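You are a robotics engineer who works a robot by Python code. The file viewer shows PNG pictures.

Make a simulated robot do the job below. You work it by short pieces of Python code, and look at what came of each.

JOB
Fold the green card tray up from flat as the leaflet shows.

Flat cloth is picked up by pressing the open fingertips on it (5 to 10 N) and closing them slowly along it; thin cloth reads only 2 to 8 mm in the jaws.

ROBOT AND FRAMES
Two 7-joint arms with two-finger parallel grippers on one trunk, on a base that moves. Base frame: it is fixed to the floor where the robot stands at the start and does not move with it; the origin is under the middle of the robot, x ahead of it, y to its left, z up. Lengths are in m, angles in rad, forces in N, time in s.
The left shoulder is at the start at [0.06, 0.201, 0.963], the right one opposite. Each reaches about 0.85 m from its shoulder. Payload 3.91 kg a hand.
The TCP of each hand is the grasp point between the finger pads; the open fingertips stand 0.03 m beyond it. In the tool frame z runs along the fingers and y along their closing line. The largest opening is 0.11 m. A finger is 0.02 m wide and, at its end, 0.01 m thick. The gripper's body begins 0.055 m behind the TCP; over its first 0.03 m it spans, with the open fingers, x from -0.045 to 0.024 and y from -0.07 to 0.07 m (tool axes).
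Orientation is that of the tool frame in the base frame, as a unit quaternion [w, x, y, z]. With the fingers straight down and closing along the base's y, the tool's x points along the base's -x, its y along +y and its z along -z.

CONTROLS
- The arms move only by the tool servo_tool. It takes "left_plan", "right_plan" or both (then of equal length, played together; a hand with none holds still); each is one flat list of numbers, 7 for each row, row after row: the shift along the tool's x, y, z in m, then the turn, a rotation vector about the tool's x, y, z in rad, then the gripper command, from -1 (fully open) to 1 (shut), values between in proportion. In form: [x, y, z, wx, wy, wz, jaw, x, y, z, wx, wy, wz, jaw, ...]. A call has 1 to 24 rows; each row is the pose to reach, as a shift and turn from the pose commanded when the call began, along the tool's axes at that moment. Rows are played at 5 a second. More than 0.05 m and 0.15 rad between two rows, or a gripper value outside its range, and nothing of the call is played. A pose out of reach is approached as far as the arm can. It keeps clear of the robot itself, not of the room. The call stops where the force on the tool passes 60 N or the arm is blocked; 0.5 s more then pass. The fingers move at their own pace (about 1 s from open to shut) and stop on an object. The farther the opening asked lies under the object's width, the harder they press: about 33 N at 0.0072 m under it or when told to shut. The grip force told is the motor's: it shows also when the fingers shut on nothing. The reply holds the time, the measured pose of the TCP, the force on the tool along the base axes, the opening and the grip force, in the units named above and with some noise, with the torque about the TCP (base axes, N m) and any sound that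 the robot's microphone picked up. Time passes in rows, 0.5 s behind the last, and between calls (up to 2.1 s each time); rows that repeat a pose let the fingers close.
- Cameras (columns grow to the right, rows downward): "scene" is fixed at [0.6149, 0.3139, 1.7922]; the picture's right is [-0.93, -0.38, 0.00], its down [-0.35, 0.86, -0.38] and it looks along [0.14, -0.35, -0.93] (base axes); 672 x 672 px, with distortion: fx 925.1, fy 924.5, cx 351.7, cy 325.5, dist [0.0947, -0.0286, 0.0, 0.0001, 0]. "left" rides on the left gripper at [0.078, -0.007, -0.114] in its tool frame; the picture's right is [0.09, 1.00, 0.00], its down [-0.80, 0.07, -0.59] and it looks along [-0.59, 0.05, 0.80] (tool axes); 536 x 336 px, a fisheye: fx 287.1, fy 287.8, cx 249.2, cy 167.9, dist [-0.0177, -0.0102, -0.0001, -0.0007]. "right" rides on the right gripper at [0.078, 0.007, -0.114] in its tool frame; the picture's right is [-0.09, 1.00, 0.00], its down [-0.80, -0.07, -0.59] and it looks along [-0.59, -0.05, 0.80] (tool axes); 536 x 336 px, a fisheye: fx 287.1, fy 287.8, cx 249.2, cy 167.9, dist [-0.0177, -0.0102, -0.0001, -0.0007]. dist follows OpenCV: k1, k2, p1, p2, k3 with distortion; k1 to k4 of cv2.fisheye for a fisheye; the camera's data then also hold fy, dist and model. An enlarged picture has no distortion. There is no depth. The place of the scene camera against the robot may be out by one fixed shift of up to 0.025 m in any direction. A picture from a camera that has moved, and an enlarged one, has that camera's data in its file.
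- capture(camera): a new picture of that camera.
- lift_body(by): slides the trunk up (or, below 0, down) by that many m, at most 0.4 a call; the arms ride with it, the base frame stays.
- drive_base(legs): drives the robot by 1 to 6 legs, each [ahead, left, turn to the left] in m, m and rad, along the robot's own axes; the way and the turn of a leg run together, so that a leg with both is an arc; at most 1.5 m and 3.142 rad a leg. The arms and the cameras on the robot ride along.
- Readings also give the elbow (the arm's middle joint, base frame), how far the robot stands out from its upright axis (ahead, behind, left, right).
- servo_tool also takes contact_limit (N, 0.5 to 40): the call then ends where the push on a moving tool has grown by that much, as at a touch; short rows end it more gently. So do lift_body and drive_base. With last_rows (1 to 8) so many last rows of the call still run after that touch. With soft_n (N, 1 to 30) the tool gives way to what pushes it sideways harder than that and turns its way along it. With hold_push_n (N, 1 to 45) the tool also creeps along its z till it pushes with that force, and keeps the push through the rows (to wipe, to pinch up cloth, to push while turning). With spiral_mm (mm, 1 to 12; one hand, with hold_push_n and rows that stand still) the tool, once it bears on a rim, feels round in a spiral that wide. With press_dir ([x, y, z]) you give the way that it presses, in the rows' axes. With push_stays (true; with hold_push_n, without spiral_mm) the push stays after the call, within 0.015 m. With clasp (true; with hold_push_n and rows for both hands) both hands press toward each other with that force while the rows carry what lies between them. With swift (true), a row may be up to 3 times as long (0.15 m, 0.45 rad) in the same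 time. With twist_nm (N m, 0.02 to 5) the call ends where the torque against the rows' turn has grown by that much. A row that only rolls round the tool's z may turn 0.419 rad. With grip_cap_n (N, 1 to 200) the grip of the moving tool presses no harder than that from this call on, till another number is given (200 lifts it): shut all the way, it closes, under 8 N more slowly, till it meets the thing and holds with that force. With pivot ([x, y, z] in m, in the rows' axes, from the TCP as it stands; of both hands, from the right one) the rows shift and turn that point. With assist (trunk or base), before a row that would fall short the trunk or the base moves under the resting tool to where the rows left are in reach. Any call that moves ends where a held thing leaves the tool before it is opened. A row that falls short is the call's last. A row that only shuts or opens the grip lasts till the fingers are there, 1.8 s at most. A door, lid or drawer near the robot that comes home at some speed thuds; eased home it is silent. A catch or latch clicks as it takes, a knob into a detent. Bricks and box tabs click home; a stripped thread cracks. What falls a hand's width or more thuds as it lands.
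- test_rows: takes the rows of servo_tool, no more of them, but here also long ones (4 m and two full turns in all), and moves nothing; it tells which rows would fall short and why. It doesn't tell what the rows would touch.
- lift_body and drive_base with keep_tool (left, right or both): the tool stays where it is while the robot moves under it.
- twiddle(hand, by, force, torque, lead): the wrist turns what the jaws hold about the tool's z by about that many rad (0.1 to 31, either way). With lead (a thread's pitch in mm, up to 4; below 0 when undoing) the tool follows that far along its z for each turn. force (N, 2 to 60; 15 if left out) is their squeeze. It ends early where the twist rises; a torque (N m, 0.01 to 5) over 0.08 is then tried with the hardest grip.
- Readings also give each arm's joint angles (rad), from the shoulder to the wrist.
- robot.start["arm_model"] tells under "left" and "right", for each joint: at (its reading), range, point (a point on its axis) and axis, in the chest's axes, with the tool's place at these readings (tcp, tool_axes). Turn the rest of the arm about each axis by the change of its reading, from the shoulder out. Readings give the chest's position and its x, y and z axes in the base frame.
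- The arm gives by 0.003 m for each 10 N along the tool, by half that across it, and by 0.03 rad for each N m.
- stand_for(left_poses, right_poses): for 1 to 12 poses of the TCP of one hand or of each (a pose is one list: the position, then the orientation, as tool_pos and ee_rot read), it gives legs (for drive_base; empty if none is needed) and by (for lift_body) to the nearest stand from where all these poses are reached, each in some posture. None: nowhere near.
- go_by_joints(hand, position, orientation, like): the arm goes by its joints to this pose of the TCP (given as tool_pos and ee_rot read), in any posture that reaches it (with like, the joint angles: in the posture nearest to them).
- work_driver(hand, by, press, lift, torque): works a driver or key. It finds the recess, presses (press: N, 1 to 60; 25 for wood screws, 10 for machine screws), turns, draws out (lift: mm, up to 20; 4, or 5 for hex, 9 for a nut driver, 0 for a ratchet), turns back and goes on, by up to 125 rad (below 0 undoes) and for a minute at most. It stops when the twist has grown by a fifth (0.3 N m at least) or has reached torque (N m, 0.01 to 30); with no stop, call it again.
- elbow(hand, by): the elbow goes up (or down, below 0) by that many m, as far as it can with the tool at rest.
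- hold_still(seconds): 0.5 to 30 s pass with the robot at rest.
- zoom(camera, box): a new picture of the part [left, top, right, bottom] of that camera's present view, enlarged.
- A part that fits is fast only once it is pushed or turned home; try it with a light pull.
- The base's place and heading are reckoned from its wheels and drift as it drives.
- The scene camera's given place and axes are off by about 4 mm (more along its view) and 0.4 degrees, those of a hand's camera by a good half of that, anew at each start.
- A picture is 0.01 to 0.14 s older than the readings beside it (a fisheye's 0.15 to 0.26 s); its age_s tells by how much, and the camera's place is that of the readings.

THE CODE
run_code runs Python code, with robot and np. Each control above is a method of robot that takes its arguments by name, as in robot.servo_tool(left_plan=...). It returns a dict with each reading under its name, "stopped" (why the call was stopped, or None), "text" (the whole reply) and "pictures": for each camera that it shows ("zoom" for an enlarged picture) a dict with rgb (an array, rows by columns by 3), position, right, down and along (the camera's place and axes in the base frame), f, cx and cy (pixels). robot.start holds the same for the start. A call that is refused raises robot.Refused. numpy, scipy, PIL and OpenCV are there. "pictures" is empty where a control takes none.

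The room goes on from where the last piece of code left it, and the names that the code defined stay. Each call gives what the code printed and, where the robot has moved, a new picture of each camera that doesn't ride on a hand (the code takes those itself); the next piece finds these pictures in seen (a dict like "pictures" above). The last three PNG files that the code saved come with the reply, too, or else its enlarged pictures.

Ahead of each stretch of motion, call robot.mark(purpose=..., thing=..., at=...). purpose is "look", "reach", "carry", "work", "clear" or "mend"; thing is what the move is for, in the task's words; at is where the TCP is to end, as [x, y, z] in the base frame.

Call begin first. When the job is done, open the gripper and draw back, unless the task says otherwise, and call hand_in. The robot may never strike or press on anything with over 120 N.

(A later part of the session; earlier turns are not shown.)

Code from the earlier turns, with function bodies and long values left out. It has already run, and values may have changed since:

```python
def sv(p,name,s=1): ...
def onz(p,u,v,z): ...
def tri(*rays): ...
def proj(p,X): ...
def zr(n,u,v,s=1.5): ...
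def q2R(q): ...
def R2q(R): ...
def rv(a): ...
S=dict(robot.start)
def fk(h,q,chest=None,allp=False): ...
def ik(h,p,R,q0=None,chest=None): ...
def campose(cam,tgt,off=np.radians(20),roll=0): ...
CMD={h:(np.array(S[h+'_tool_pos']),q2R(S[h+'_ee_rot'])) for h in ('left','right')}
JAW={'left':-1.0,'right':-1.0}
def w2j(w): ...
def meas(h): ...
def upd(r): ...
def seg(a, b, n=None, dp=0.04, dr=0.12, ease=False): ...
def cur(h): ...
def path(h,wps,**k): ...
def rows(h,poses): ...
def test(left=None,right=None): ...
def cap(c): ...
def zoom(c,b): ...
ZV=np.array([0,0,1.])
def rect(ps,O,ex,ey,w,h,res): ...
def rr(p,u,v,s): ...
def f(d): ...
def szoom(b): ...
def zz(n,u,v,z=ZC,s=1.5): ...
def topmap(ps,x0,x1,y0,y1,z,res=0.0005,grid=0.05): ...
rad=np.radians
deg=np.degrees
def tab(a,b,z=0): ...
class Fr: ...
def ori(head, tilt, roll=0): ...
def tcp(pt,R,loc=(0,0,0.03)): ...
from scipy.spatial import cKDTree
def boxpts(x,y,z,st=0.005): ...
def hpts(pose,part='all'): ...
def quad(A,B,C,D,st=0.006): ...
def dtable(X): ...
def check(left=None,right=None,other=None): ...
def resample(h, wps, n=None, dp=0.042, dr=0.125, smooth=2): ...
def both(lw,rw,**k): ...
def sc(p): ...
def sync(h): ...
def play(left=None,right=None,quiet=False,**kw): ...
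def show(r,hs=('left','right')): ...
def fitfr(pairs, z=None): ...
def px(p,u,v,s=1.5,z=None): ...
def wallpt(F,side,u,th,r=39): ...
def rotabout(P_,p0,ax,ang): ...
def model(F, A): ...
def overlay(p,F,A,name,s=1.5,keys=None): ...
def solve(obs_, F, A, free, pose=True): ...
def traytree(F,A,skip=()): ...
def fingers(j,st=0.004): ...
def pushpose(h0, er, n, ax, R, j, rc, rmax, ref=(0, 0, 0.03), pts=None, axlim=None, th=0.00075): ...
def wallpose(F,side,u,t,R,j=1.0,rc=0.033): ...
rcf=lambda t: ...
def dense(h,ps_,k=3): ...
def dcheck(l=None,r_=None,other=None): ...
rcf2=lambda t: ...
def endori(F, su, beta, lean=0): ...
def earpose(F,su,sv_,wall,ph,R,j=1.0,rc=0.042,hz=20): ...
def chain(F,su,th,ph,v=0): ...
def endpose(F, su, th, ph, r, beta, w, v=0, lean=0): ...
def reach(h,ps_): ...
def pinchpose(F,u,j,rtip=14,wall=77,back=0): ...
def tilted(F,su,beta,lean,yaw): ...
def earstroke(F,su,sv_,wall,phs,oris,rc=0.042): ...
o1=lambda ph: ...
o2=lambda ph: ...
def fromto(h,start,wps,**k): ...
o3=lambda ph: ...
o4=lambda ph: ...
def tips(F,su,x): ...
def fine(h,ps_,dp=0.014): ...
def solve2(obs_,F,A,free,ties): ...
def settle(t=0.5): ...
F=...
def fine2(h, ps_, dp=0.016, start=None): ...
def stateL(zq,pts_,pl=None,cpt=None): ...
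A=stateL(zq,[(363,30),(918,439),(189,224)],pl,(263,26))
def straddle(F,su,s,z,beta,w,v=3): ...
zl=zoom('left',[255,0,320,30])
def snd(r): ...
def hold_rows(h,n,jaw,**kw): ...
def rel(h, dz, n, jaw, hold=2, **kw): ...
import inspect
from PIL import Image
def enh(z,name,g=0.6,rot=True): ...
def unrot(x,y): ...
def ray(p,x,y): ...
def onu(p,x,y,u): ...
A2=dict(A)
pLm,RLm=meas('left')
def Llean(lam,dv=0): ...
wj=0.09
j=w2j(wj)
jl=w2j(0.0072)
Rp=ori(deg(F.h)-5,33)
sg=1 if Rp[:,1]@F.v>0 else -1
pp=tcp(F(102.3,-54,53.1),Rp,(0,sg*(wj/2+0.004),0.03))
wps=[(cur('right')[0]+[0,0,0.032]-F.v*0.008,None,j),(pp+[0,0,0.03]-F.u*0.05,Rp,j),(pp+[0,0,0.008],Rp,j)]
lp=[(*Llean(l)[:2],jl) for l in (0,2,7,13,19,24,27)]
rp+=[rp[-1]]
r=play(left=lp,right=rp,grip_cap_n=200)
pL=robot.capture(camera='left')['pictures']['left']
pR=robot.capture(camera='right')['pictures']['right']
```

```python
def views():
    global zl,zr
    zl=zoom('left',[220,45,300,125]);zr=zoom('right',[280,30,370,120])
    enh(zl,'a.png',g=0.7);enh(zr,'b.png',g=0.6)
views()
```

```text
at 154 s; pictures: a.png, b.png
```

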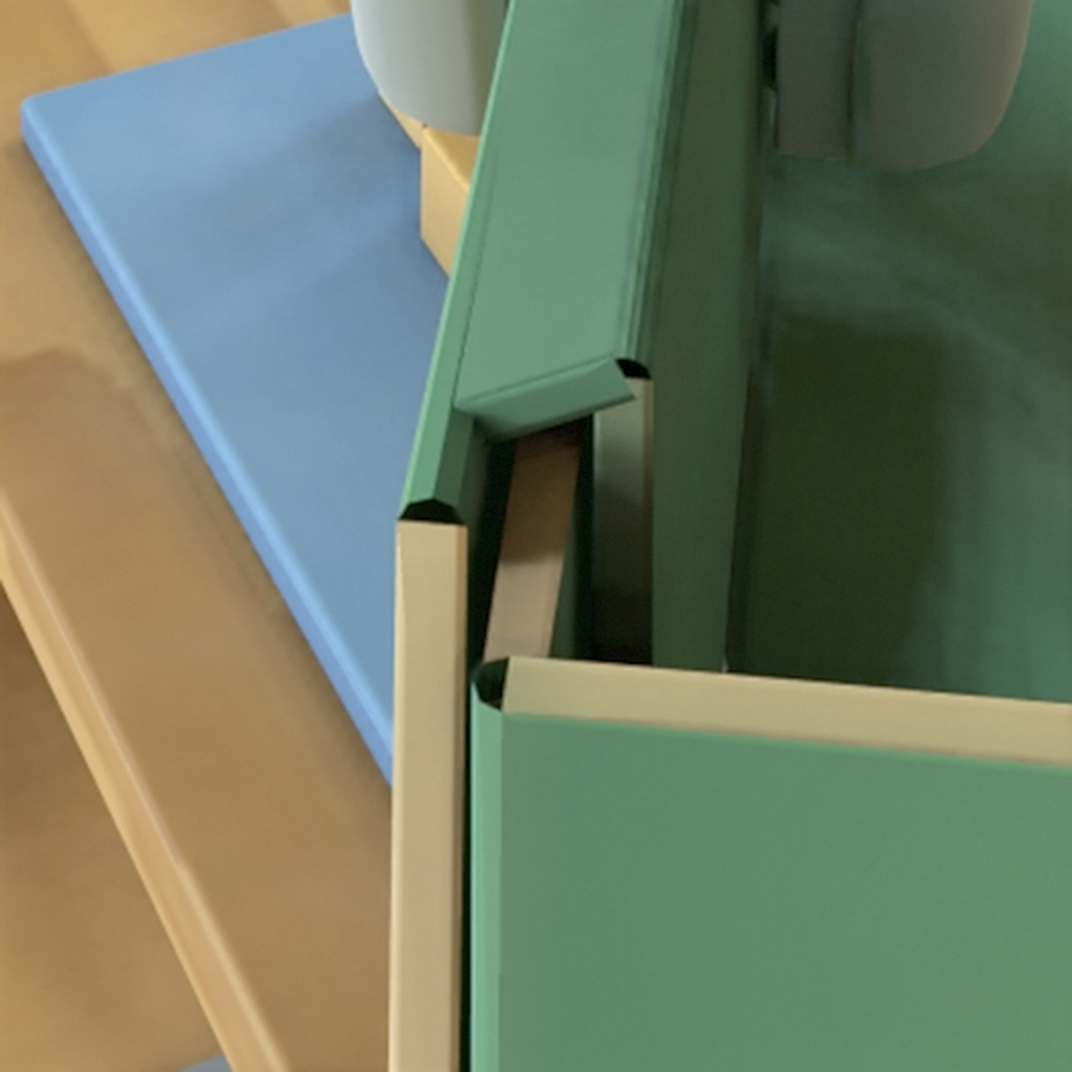

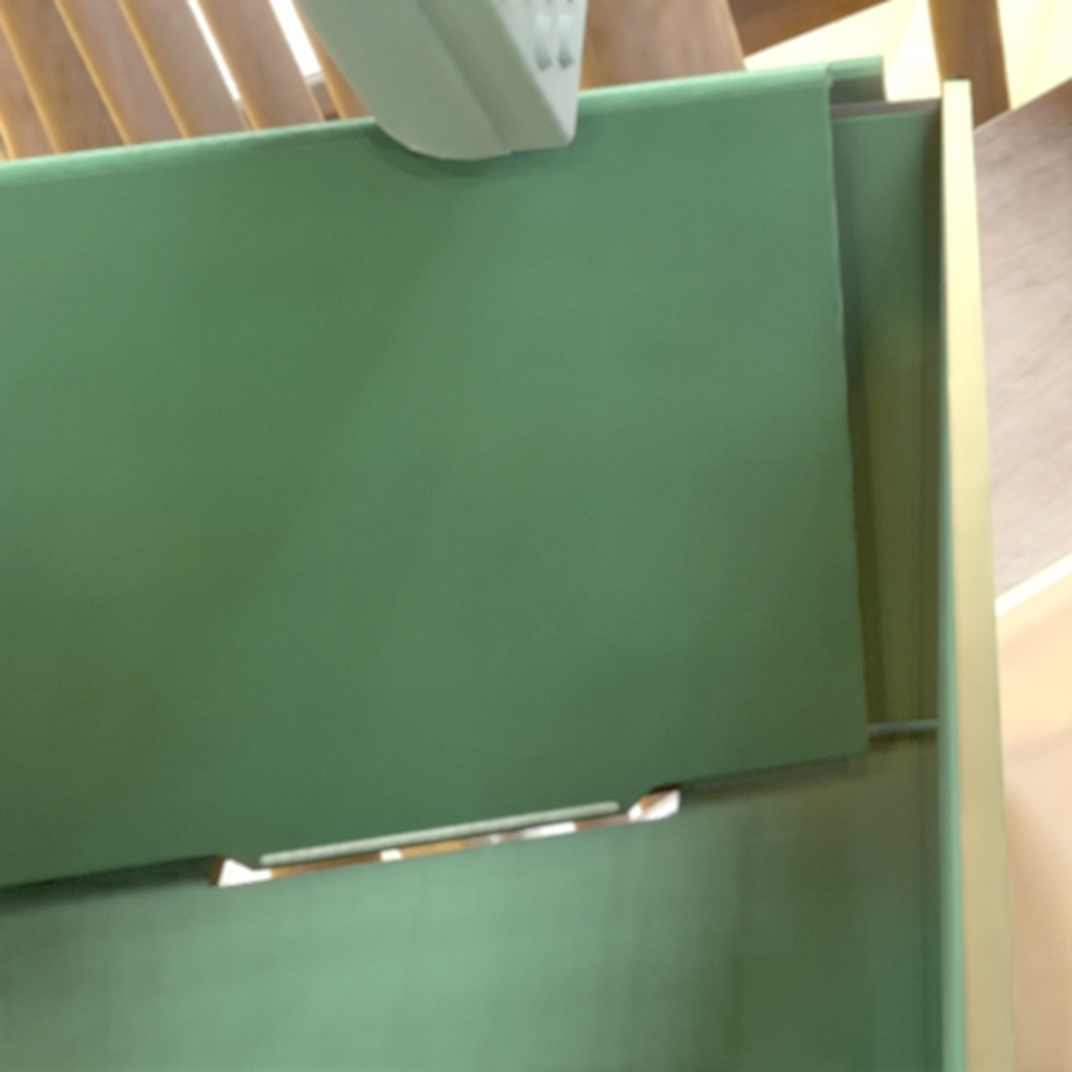

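```python
pc=pp-F.v*0.006;d=-ZV+F.u*0.12
rp=[(pp+[0,0,0.004]-F.v*0.004,Rp,j)]+[(pc+d*x/1000,Rp,j) for x in (0,2,4,6,8,10,12,14)]
robot.mark(purpose='work',thing='left inner flap, tabs into the slots',at=[float(x) for x in pc+d*0.002])
r=play(right=rp,contact_limit=12);snd(r)
print(F.inv(meas('right')[0]+meas('right')[1]@np.array([0,sg*(wj/2+0.004),0.03])))
views()
```

```text
t 156.7 stopped: stopped in row 9 (right hand): the force on the tool changed by as much as was asked; the commanded pose now l
  left [0.5729, 0.1309, 0.9265] F [-0.2, 0.6, -0.8] T [0.03, 0.04, 0.02] w 0.0069 g 1.0 q [-0.15  0.52  0.09  1.62 -0.55  0.65  0.24]
  right [0.68, 0.0738, 0.9578] F [-0.2, -0.5, 1.0] T [0.04, 0.03, 0.0] w 0.09 g 0.1 q [-0.29  1.15  0.25  0.56 -0.11  1.19 -0.83]
extra: {'stopped in row 9 (right hand)': "the force on the tool changed by as much as was asked; the commanded pose now lies on the row's line, as far along as the tool got"}
[101.6182 -60.5205  51.8596]
at 157 s; pictures: scene, a.png, b.png
```

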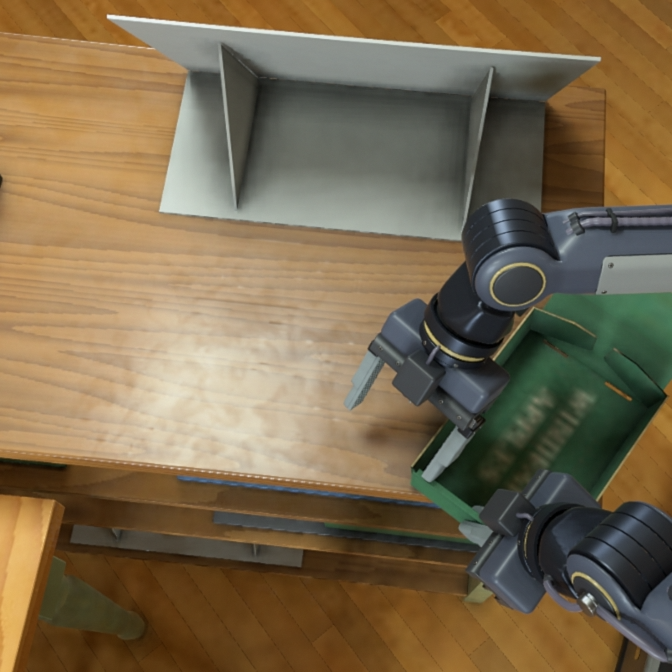

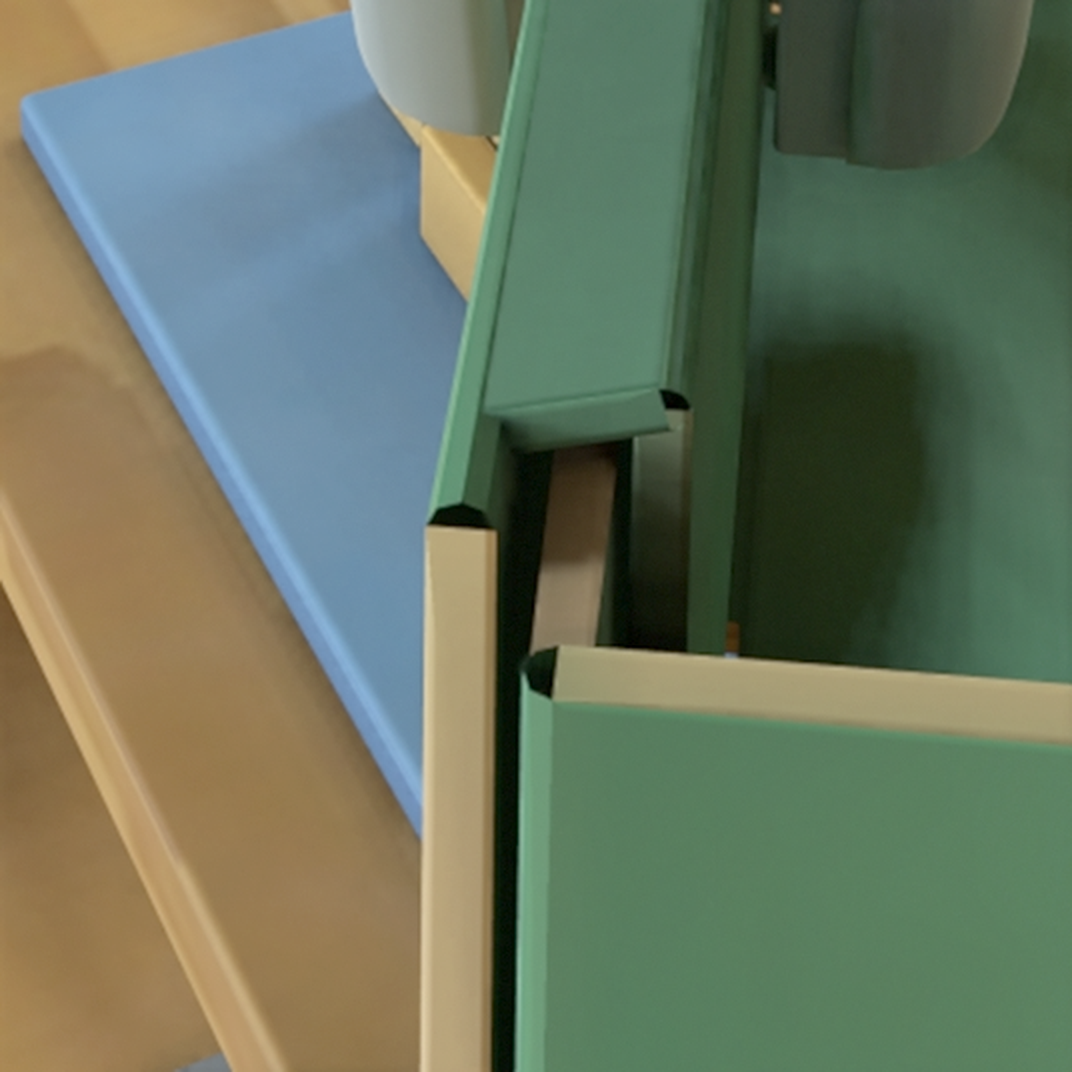

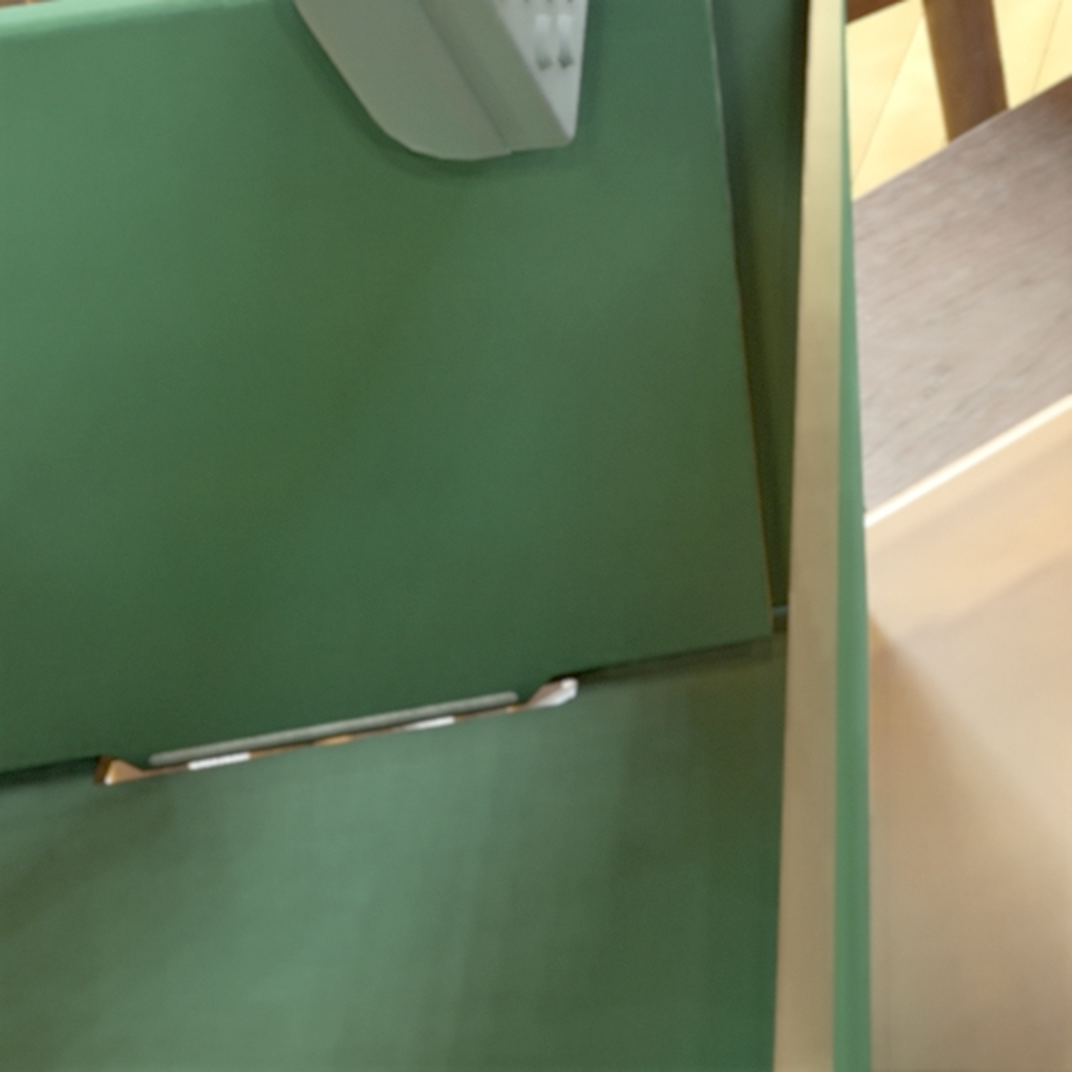

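```python
def relv(h,dv,n,jaw,hold=2,**kw):
    d=meas(h)[1].T@np.array(dv);pl_=[]
    for i in list(range(1,n+1))+[n]*hold: pl_+=[float(x) for x in d*i/n]+[0,0,0,jaw]
    r=robot.servo_tool(**{h+'_plan':pl_},**kw);upd(r);JAW[h]=jaw
    for k_ in CMD: sync(k_)
    show(r);snd(r);return r
r=relv('right',(-ZV+F.u*0.2)*0.016,4,j,hold=3)
print(F.inv(meas('right')[0]+meas('right')[1]@np.array([0,sg*(wj/2+0.004),0.03])))
views()
```

```text
t 158.2 stopped: 
  left [0.5724, 0.1308, 0.9264] F [0.1, 1.4, 0.4] T [-0.03, 0.0, 0.04] w 0.0071 g 2.2 q [-0.15  0.53  0.09  1.62 -0.55  0.65  0.24]
  right [0.6797, 0.0743, 0.955] F [0.4, -4.5, 22.6] T [0.78, 0.95, 0.19] w 0.0899 g 0.0 q [-0.28  1.17  0.26  0.54 -0.1   1.19 -0.84]
  >> heard: click, click
extra: {'left_mean force': [0.14, 1.74, -0.32], 'right_mean force': [-0.4, -3.58, 23.41], 'heard': 'click, click'}
[102.5207 -59.8028  50.0858]
at 158 s; pictures: scene, a.png, b.png
```

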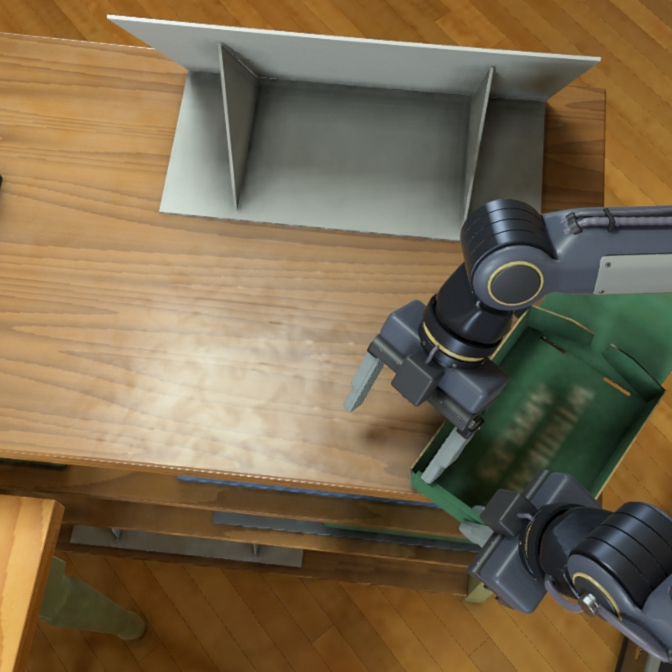

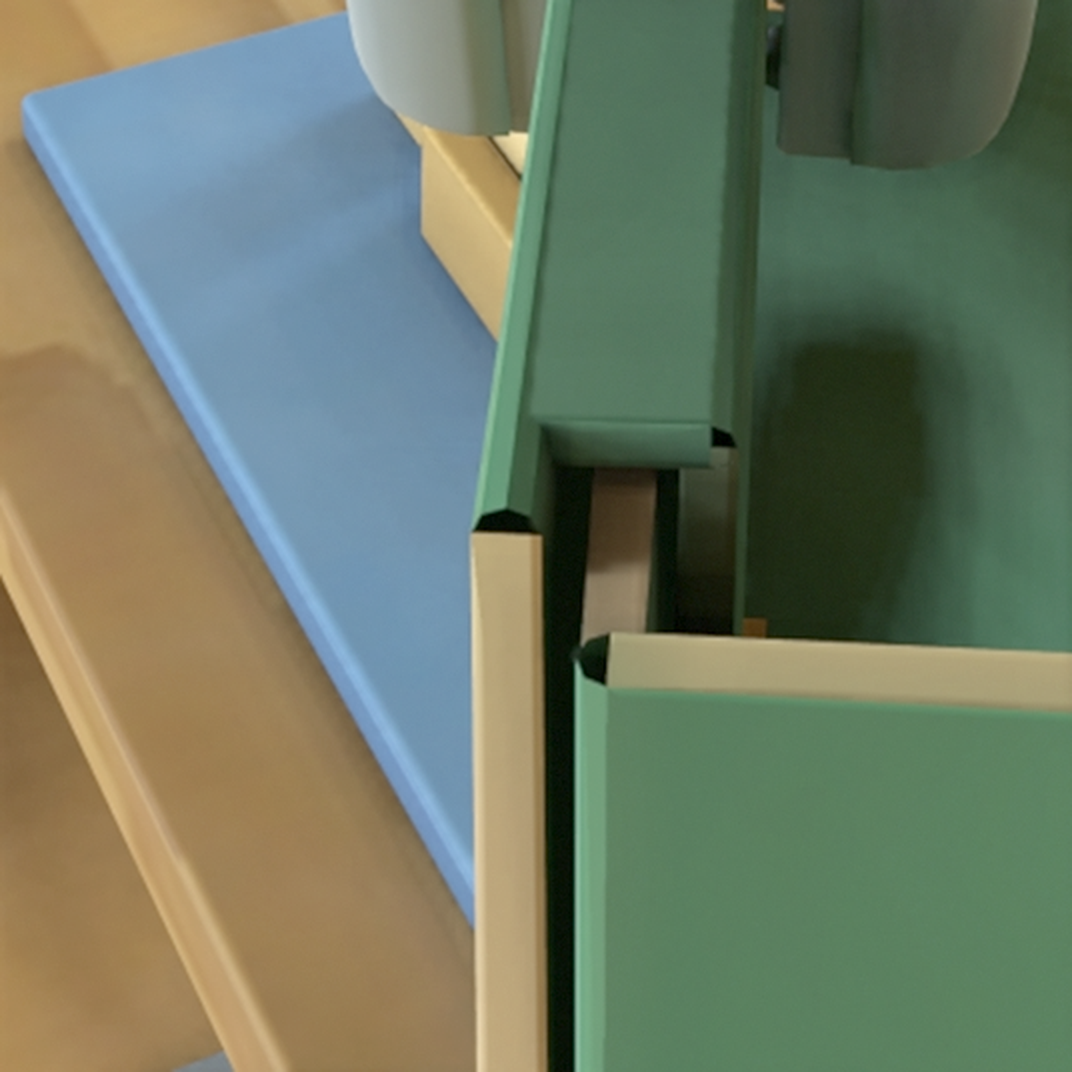

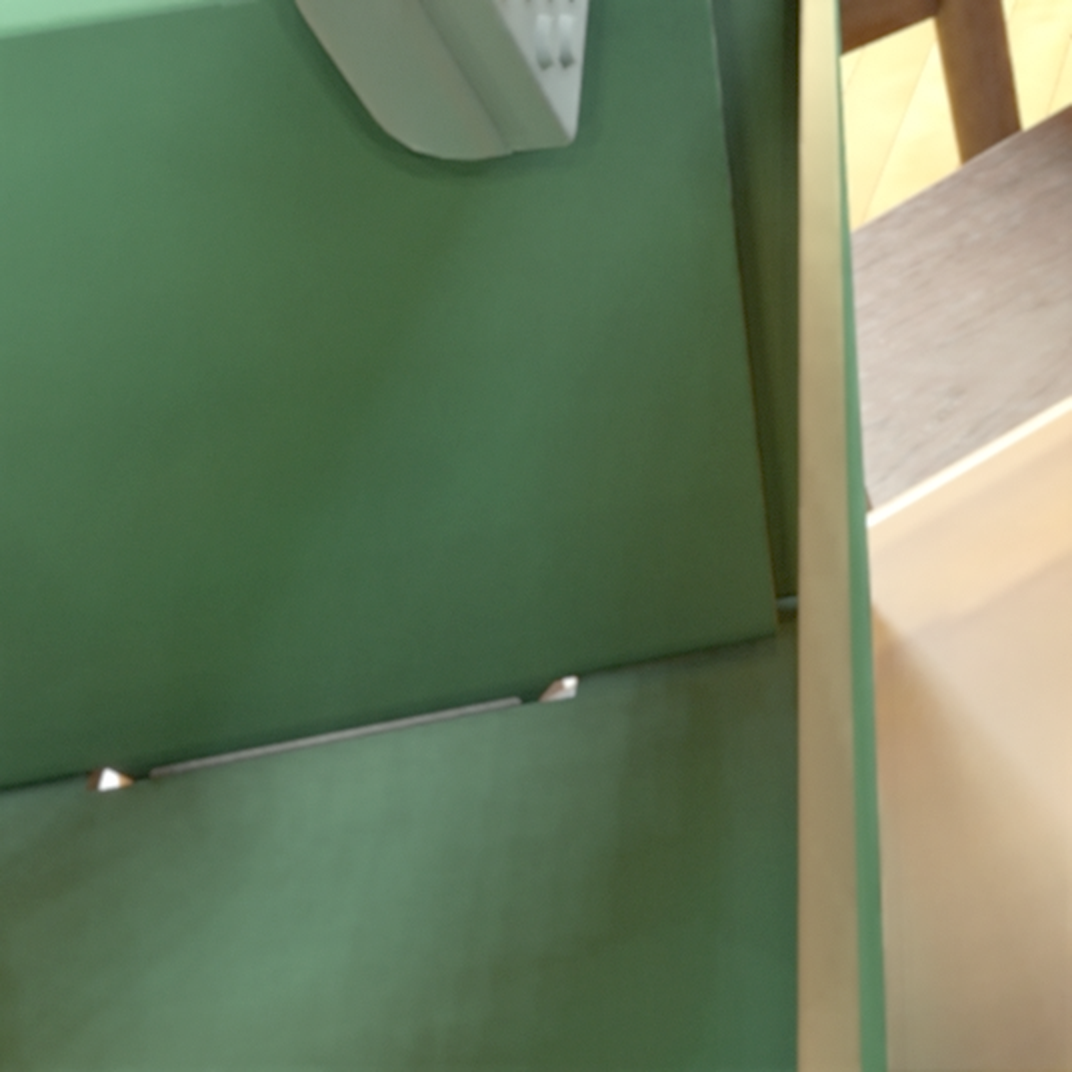

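```python
robot.mark(purpose='clear',thing='top fold of the left end wall',at=[float(x) for x in meas('right')[0]+[0,0,0.014]])
r=relv('right',(ZV-F.u*0.2)*0.028,4,j,hold=2)
views()
```

```text
t 159.5 stopped: 
  left [0.5729, 0.1309, 0.9271] F [0.4, -0.1, -0.1] T [-0.02, 0.02, 0.05] w 0.0068 g 1.0 q [-0.16  0.52  0.09  1.62 -0.55  0.65  0.24]
  right [0.6793, 0.0727, 0.9705] F [-0.4, 0.0, -0.9] T [-0.02, -0.02, -0.01] w 0.0896 g 0.0 q [-0.31  1.14  0.24  0.53 -0.12  1.22 -0.83]
extra: {'left_mean force': [-0.15, 0.18, -0.08], 'right_mean force': [-0.1, -0.25, 0.0]}
at 160 s; pictures: scene, a.png, b.png
```

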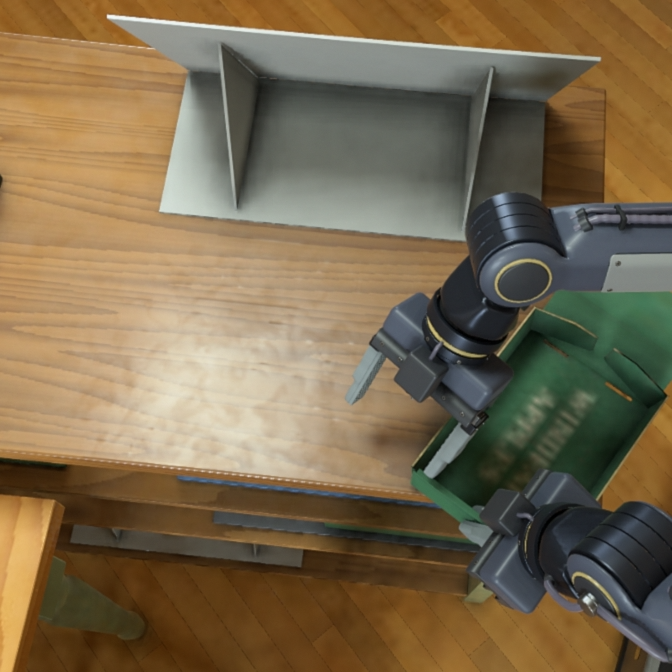

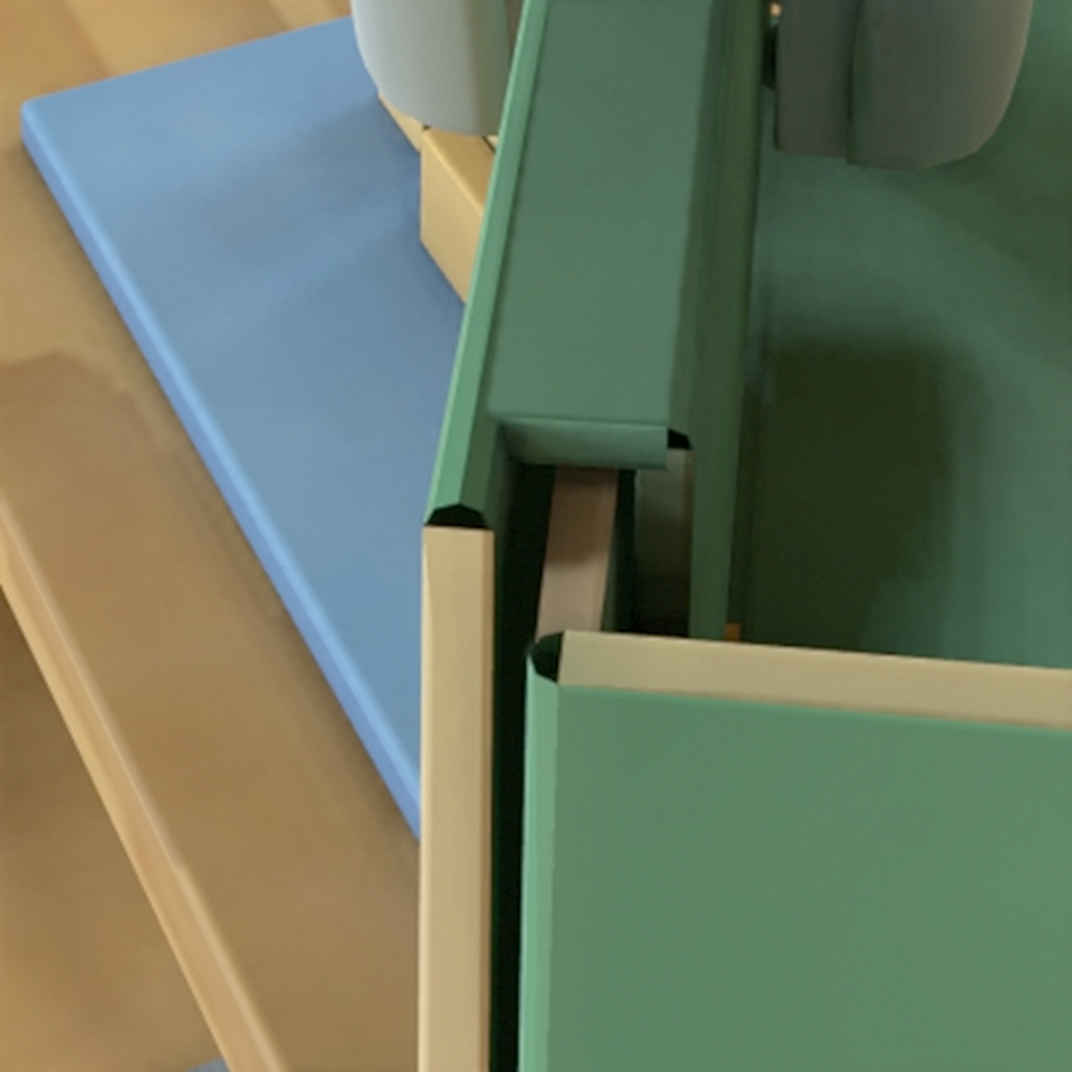

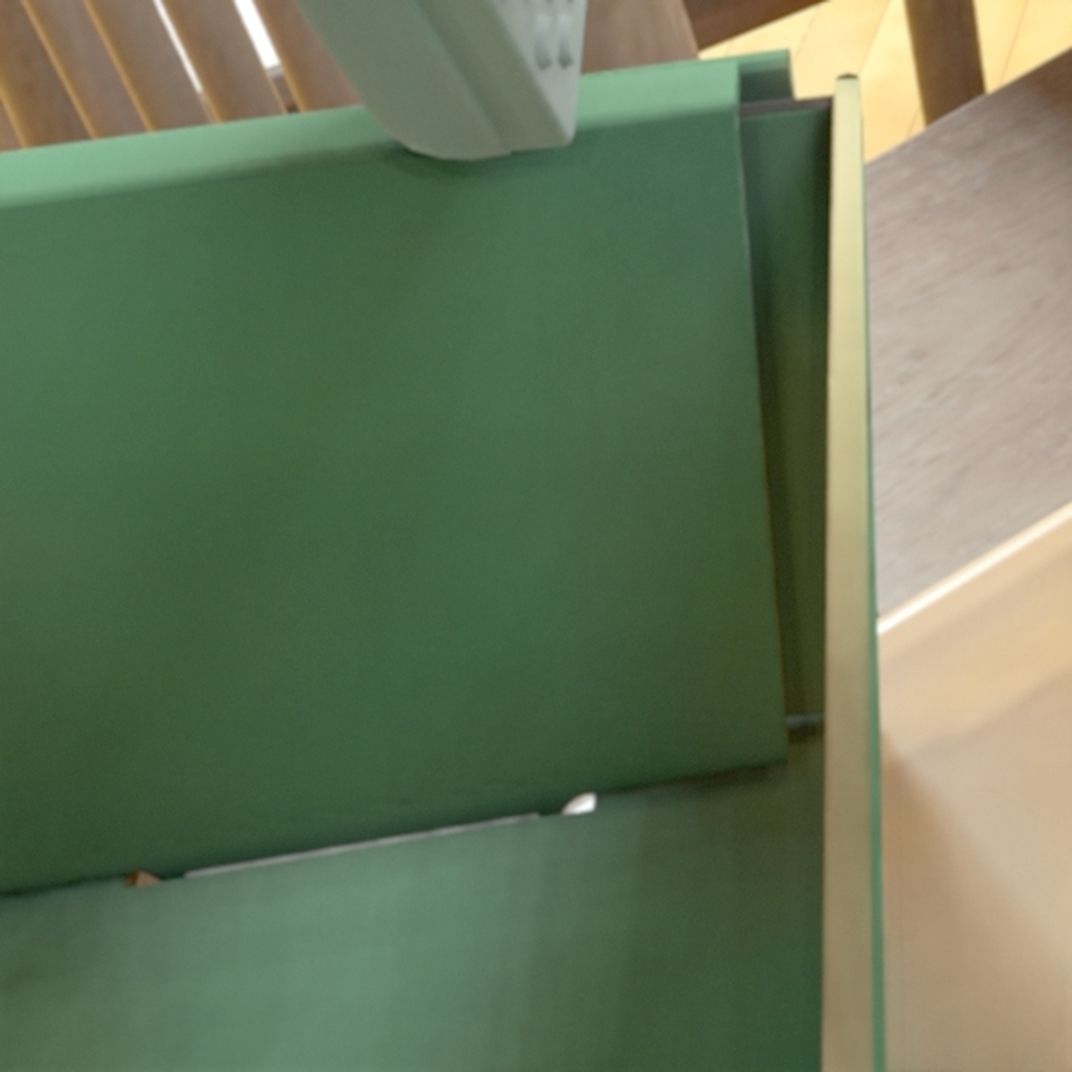

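```python
A.update({'w-':89,'w+':89,'n+':90,'s+':90,'f+':90})
zs=szoom([490,270,672,452]);overlay(zs,F,A,'a.png',s=1.6)
Image.fromarray(zs['rgb']).resize((1344,1344),Image.LANCZOS).save('b.png')
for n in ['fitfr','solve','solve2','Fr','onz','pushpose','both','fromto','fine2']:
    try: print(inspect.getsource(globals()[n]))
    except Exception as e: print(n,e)
```

```text
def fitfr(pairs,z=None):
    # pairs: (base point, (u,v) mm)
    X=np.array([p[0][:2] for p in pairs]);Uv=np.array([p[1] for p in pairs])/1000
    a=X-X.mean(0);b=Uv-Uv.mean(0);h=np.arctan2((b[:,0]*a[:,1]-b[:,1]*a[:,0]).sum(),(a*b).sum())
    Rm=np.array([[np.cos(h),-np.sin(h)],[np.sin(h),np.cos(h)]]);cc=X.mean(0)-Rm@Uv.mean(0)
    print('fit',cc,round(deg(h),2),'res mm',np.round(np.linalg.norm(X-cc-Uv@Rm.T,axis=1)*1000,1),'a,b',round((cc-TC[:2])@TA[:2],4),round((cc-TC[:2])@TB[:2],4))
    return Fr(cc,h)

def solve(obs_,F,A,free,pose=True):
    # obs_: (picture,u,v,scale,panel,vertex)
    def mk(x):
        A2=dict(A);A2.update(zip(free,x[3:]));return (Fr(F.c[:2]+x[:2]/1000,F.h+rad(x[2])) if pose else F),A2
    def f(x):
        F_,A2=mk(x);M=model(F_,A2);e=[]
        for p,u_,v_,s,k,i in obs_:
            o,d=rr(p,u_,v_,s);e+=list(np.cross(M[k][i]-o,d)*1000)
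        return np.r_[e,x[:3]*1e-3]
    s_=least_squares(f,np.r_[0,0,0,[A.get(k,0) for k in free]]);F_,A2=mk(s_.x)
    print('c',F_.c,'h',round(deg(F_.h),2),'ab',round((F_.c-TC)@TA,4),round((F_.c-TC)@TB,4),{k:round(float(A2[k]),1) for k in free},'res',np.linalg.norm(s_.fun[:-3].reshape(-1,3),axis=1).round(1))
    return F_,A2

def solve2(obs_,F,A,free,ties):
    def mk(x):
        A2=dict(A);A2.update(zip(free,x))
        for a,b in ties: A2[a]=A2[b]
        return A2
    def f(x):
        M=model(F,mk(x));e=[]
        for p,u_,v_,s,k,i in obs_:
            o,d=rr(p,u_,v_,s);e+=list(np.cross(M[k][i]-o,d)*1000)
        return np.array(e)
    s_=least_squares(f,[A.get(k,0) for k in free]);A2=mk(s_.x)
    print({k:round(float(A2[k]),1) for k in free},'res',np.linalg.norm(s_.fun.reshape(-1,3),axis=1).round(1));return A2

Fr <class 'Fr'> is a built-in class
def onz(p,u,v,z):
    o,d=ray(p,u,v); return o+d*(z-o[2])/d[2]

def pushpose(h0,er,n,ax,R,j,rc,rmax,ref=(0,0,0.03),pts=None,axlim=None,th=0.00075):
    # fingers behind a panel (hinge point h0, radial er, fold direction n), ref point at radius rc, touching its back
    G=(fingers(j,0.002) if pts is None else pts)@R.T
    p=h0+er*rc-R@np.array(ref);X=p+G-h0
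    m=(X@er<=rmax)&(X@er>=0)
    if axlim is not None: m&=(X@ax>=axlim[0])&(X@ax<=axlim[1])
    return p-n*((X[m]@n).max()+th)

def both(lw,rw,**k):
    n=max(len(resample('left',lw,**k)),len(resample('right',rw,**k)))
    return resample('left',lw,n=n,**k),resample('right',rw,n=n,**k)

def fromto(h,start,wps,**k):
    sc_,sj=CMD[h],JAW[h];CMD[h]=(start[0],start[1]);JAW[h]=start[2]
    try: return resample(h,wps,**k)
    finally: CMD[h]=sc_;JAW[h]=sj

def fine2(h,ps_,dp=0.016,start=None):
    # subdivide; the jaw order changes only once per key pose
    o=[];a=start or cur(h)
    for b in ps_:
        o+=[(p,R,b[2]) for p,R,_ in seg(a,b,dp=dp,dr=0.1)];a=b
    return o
at 160 s; pictures: a.png, b.png
```

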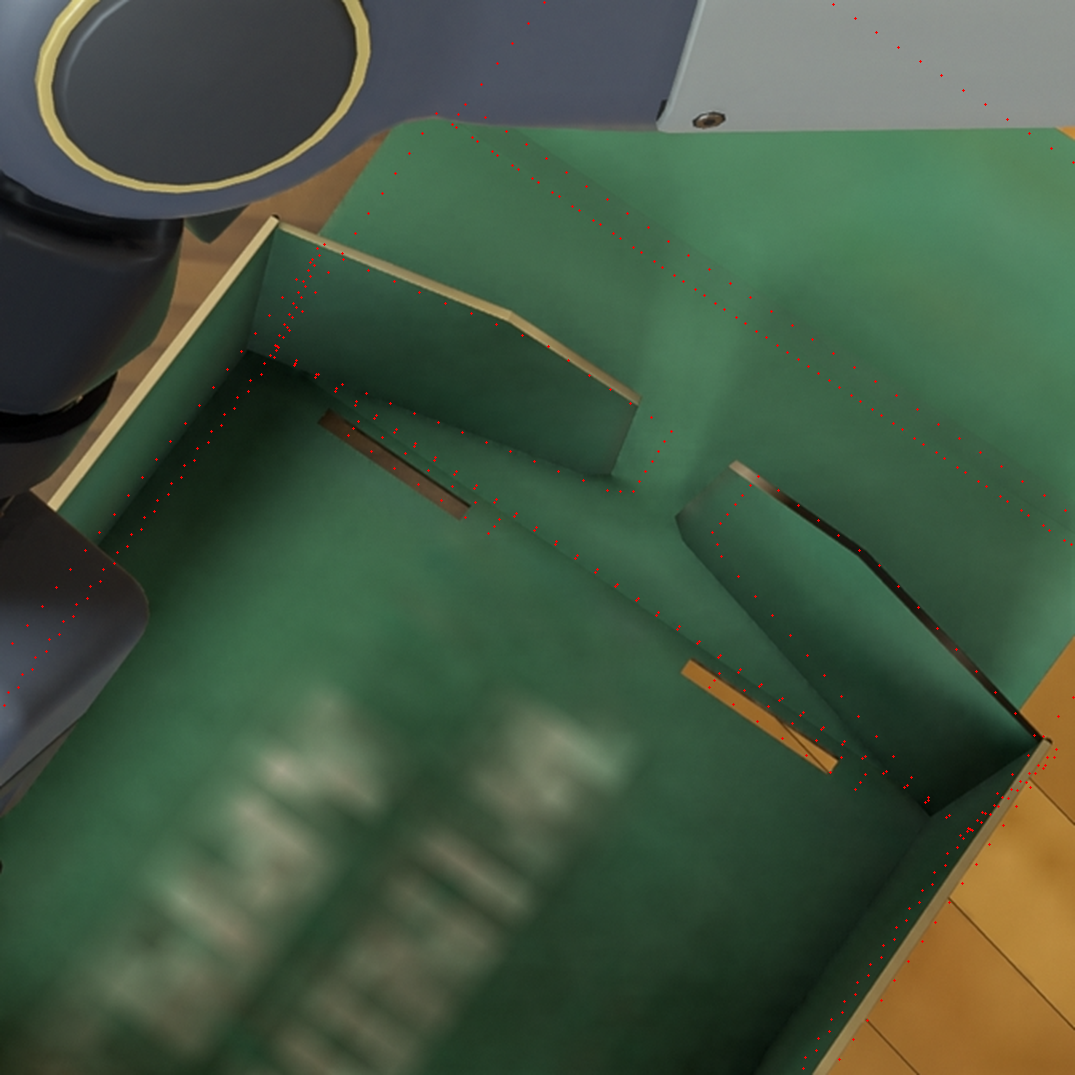

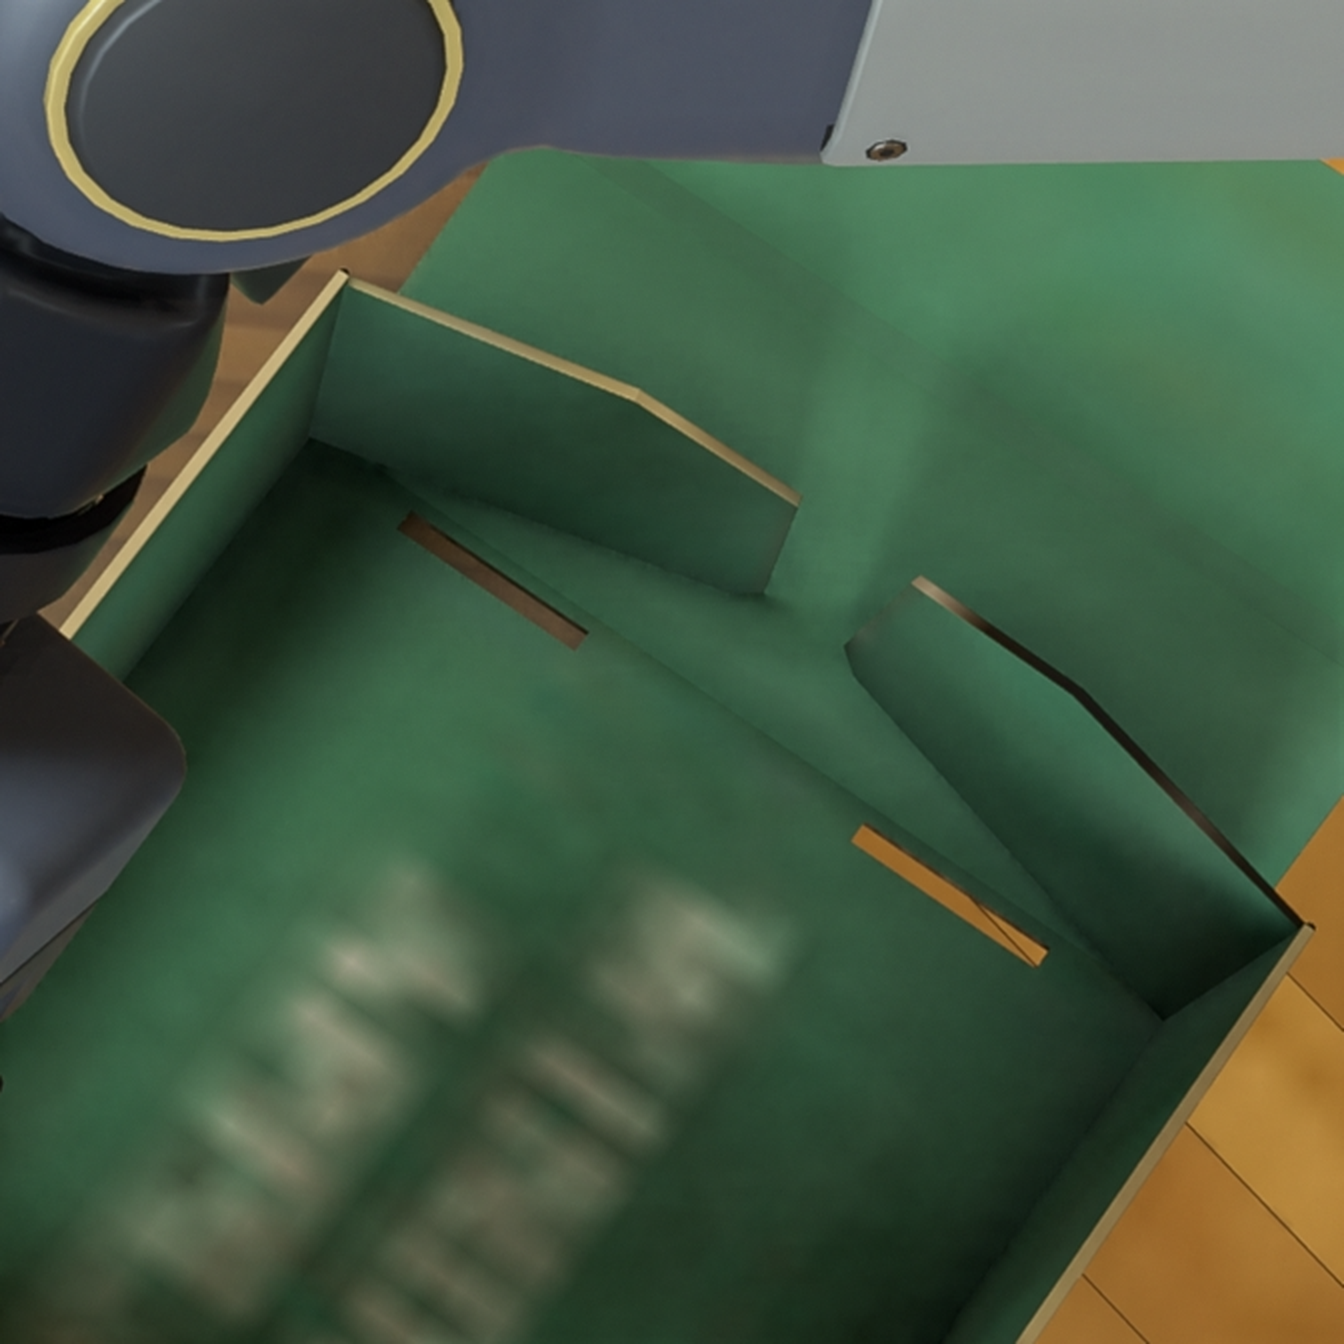

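```python
def ray(p,u,v):
    fy=p.get('fy',p['f'])
    if p.get('model')=='fisheye':
        x=(u-p['cx'])/p['f'];y=(v-p['cy'])/fy;td=np.hypot(x,y);k=p['dist'];th=td
        for _ in range(20): th=td/(1+k[0]*th**2+k[1]*th**4+k[2]*th**6+k[3]*th**8)
        c=np.array([np.sin(th)*x/max(td,1e-9),np.sin(th)*y/max(td,1e-9),np.cos(th)])
    else:
        x0=x=(u-p['cx'])/p['f'];y0=y=(v-p['cy'])/fy
        if p.get('dist') is not None:
            k=p['dist']
            for _ in range(20):
                r2=x*x+y*y;s=1+k[0]*r2+k[1]*r2*r2;x=x0/s;y=y0/s
        c=np.array([x,y,1.])
    d=c[0]*np.array(p['right'])+c[1]*np.array(p['down'])+c[2]*np.array(p['along'])
    return np.array(p['position']),d/np.linalg.norm(d)
ob=[(zs,398,527,2,'slot--',3),(zs,410,511,2,'slot--',2),(zs,578,650,2,'slot--',0),(zs,590,632,2,'slot--',1),
    (zs,851,842,2,'slot-+',0),(zs,864,824,2,'slot-+',1),(zs,1038,968,2,'slot-+',3),(zs,1050,950,2,'slot-+',2),
    (zs,349,280,2,'w-',3),(zs,1302,926,2,'w+',3),(zs,797,504,2,'e--',3),(zs,637,400,2,'e--',4),(zs,913,584,2,'e-+',3),(zs,1073,695,2,'e-+',4)]
F2,A2=solve(ob,F,A,['w-','w+','e--','e-+'])
print(F2.inv(meas('left')[0]))
z2=szoom([390,420,520,550]);overlay(z2,F2,A2,'a.png',s=1.6);overlay(zs,F2,A2,'b.png',s=1.6)
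```

```text
c [0.5579 0.0263 0.8815] h 74.16 ab 0.0674 -0.0646 {'w-': 86.0, 'w+': 86.5, 'e--': 75.9, 'e-+': 75.9} res [0.4 0.4 0.3 0.2 0.2 0.3 0.4 0.3 0.3 0.3 0.1 0.2 0.3 0.3]
[104.7536  14.1689  45.6   ]
at 160 s; pictures: a.png, b.png
```

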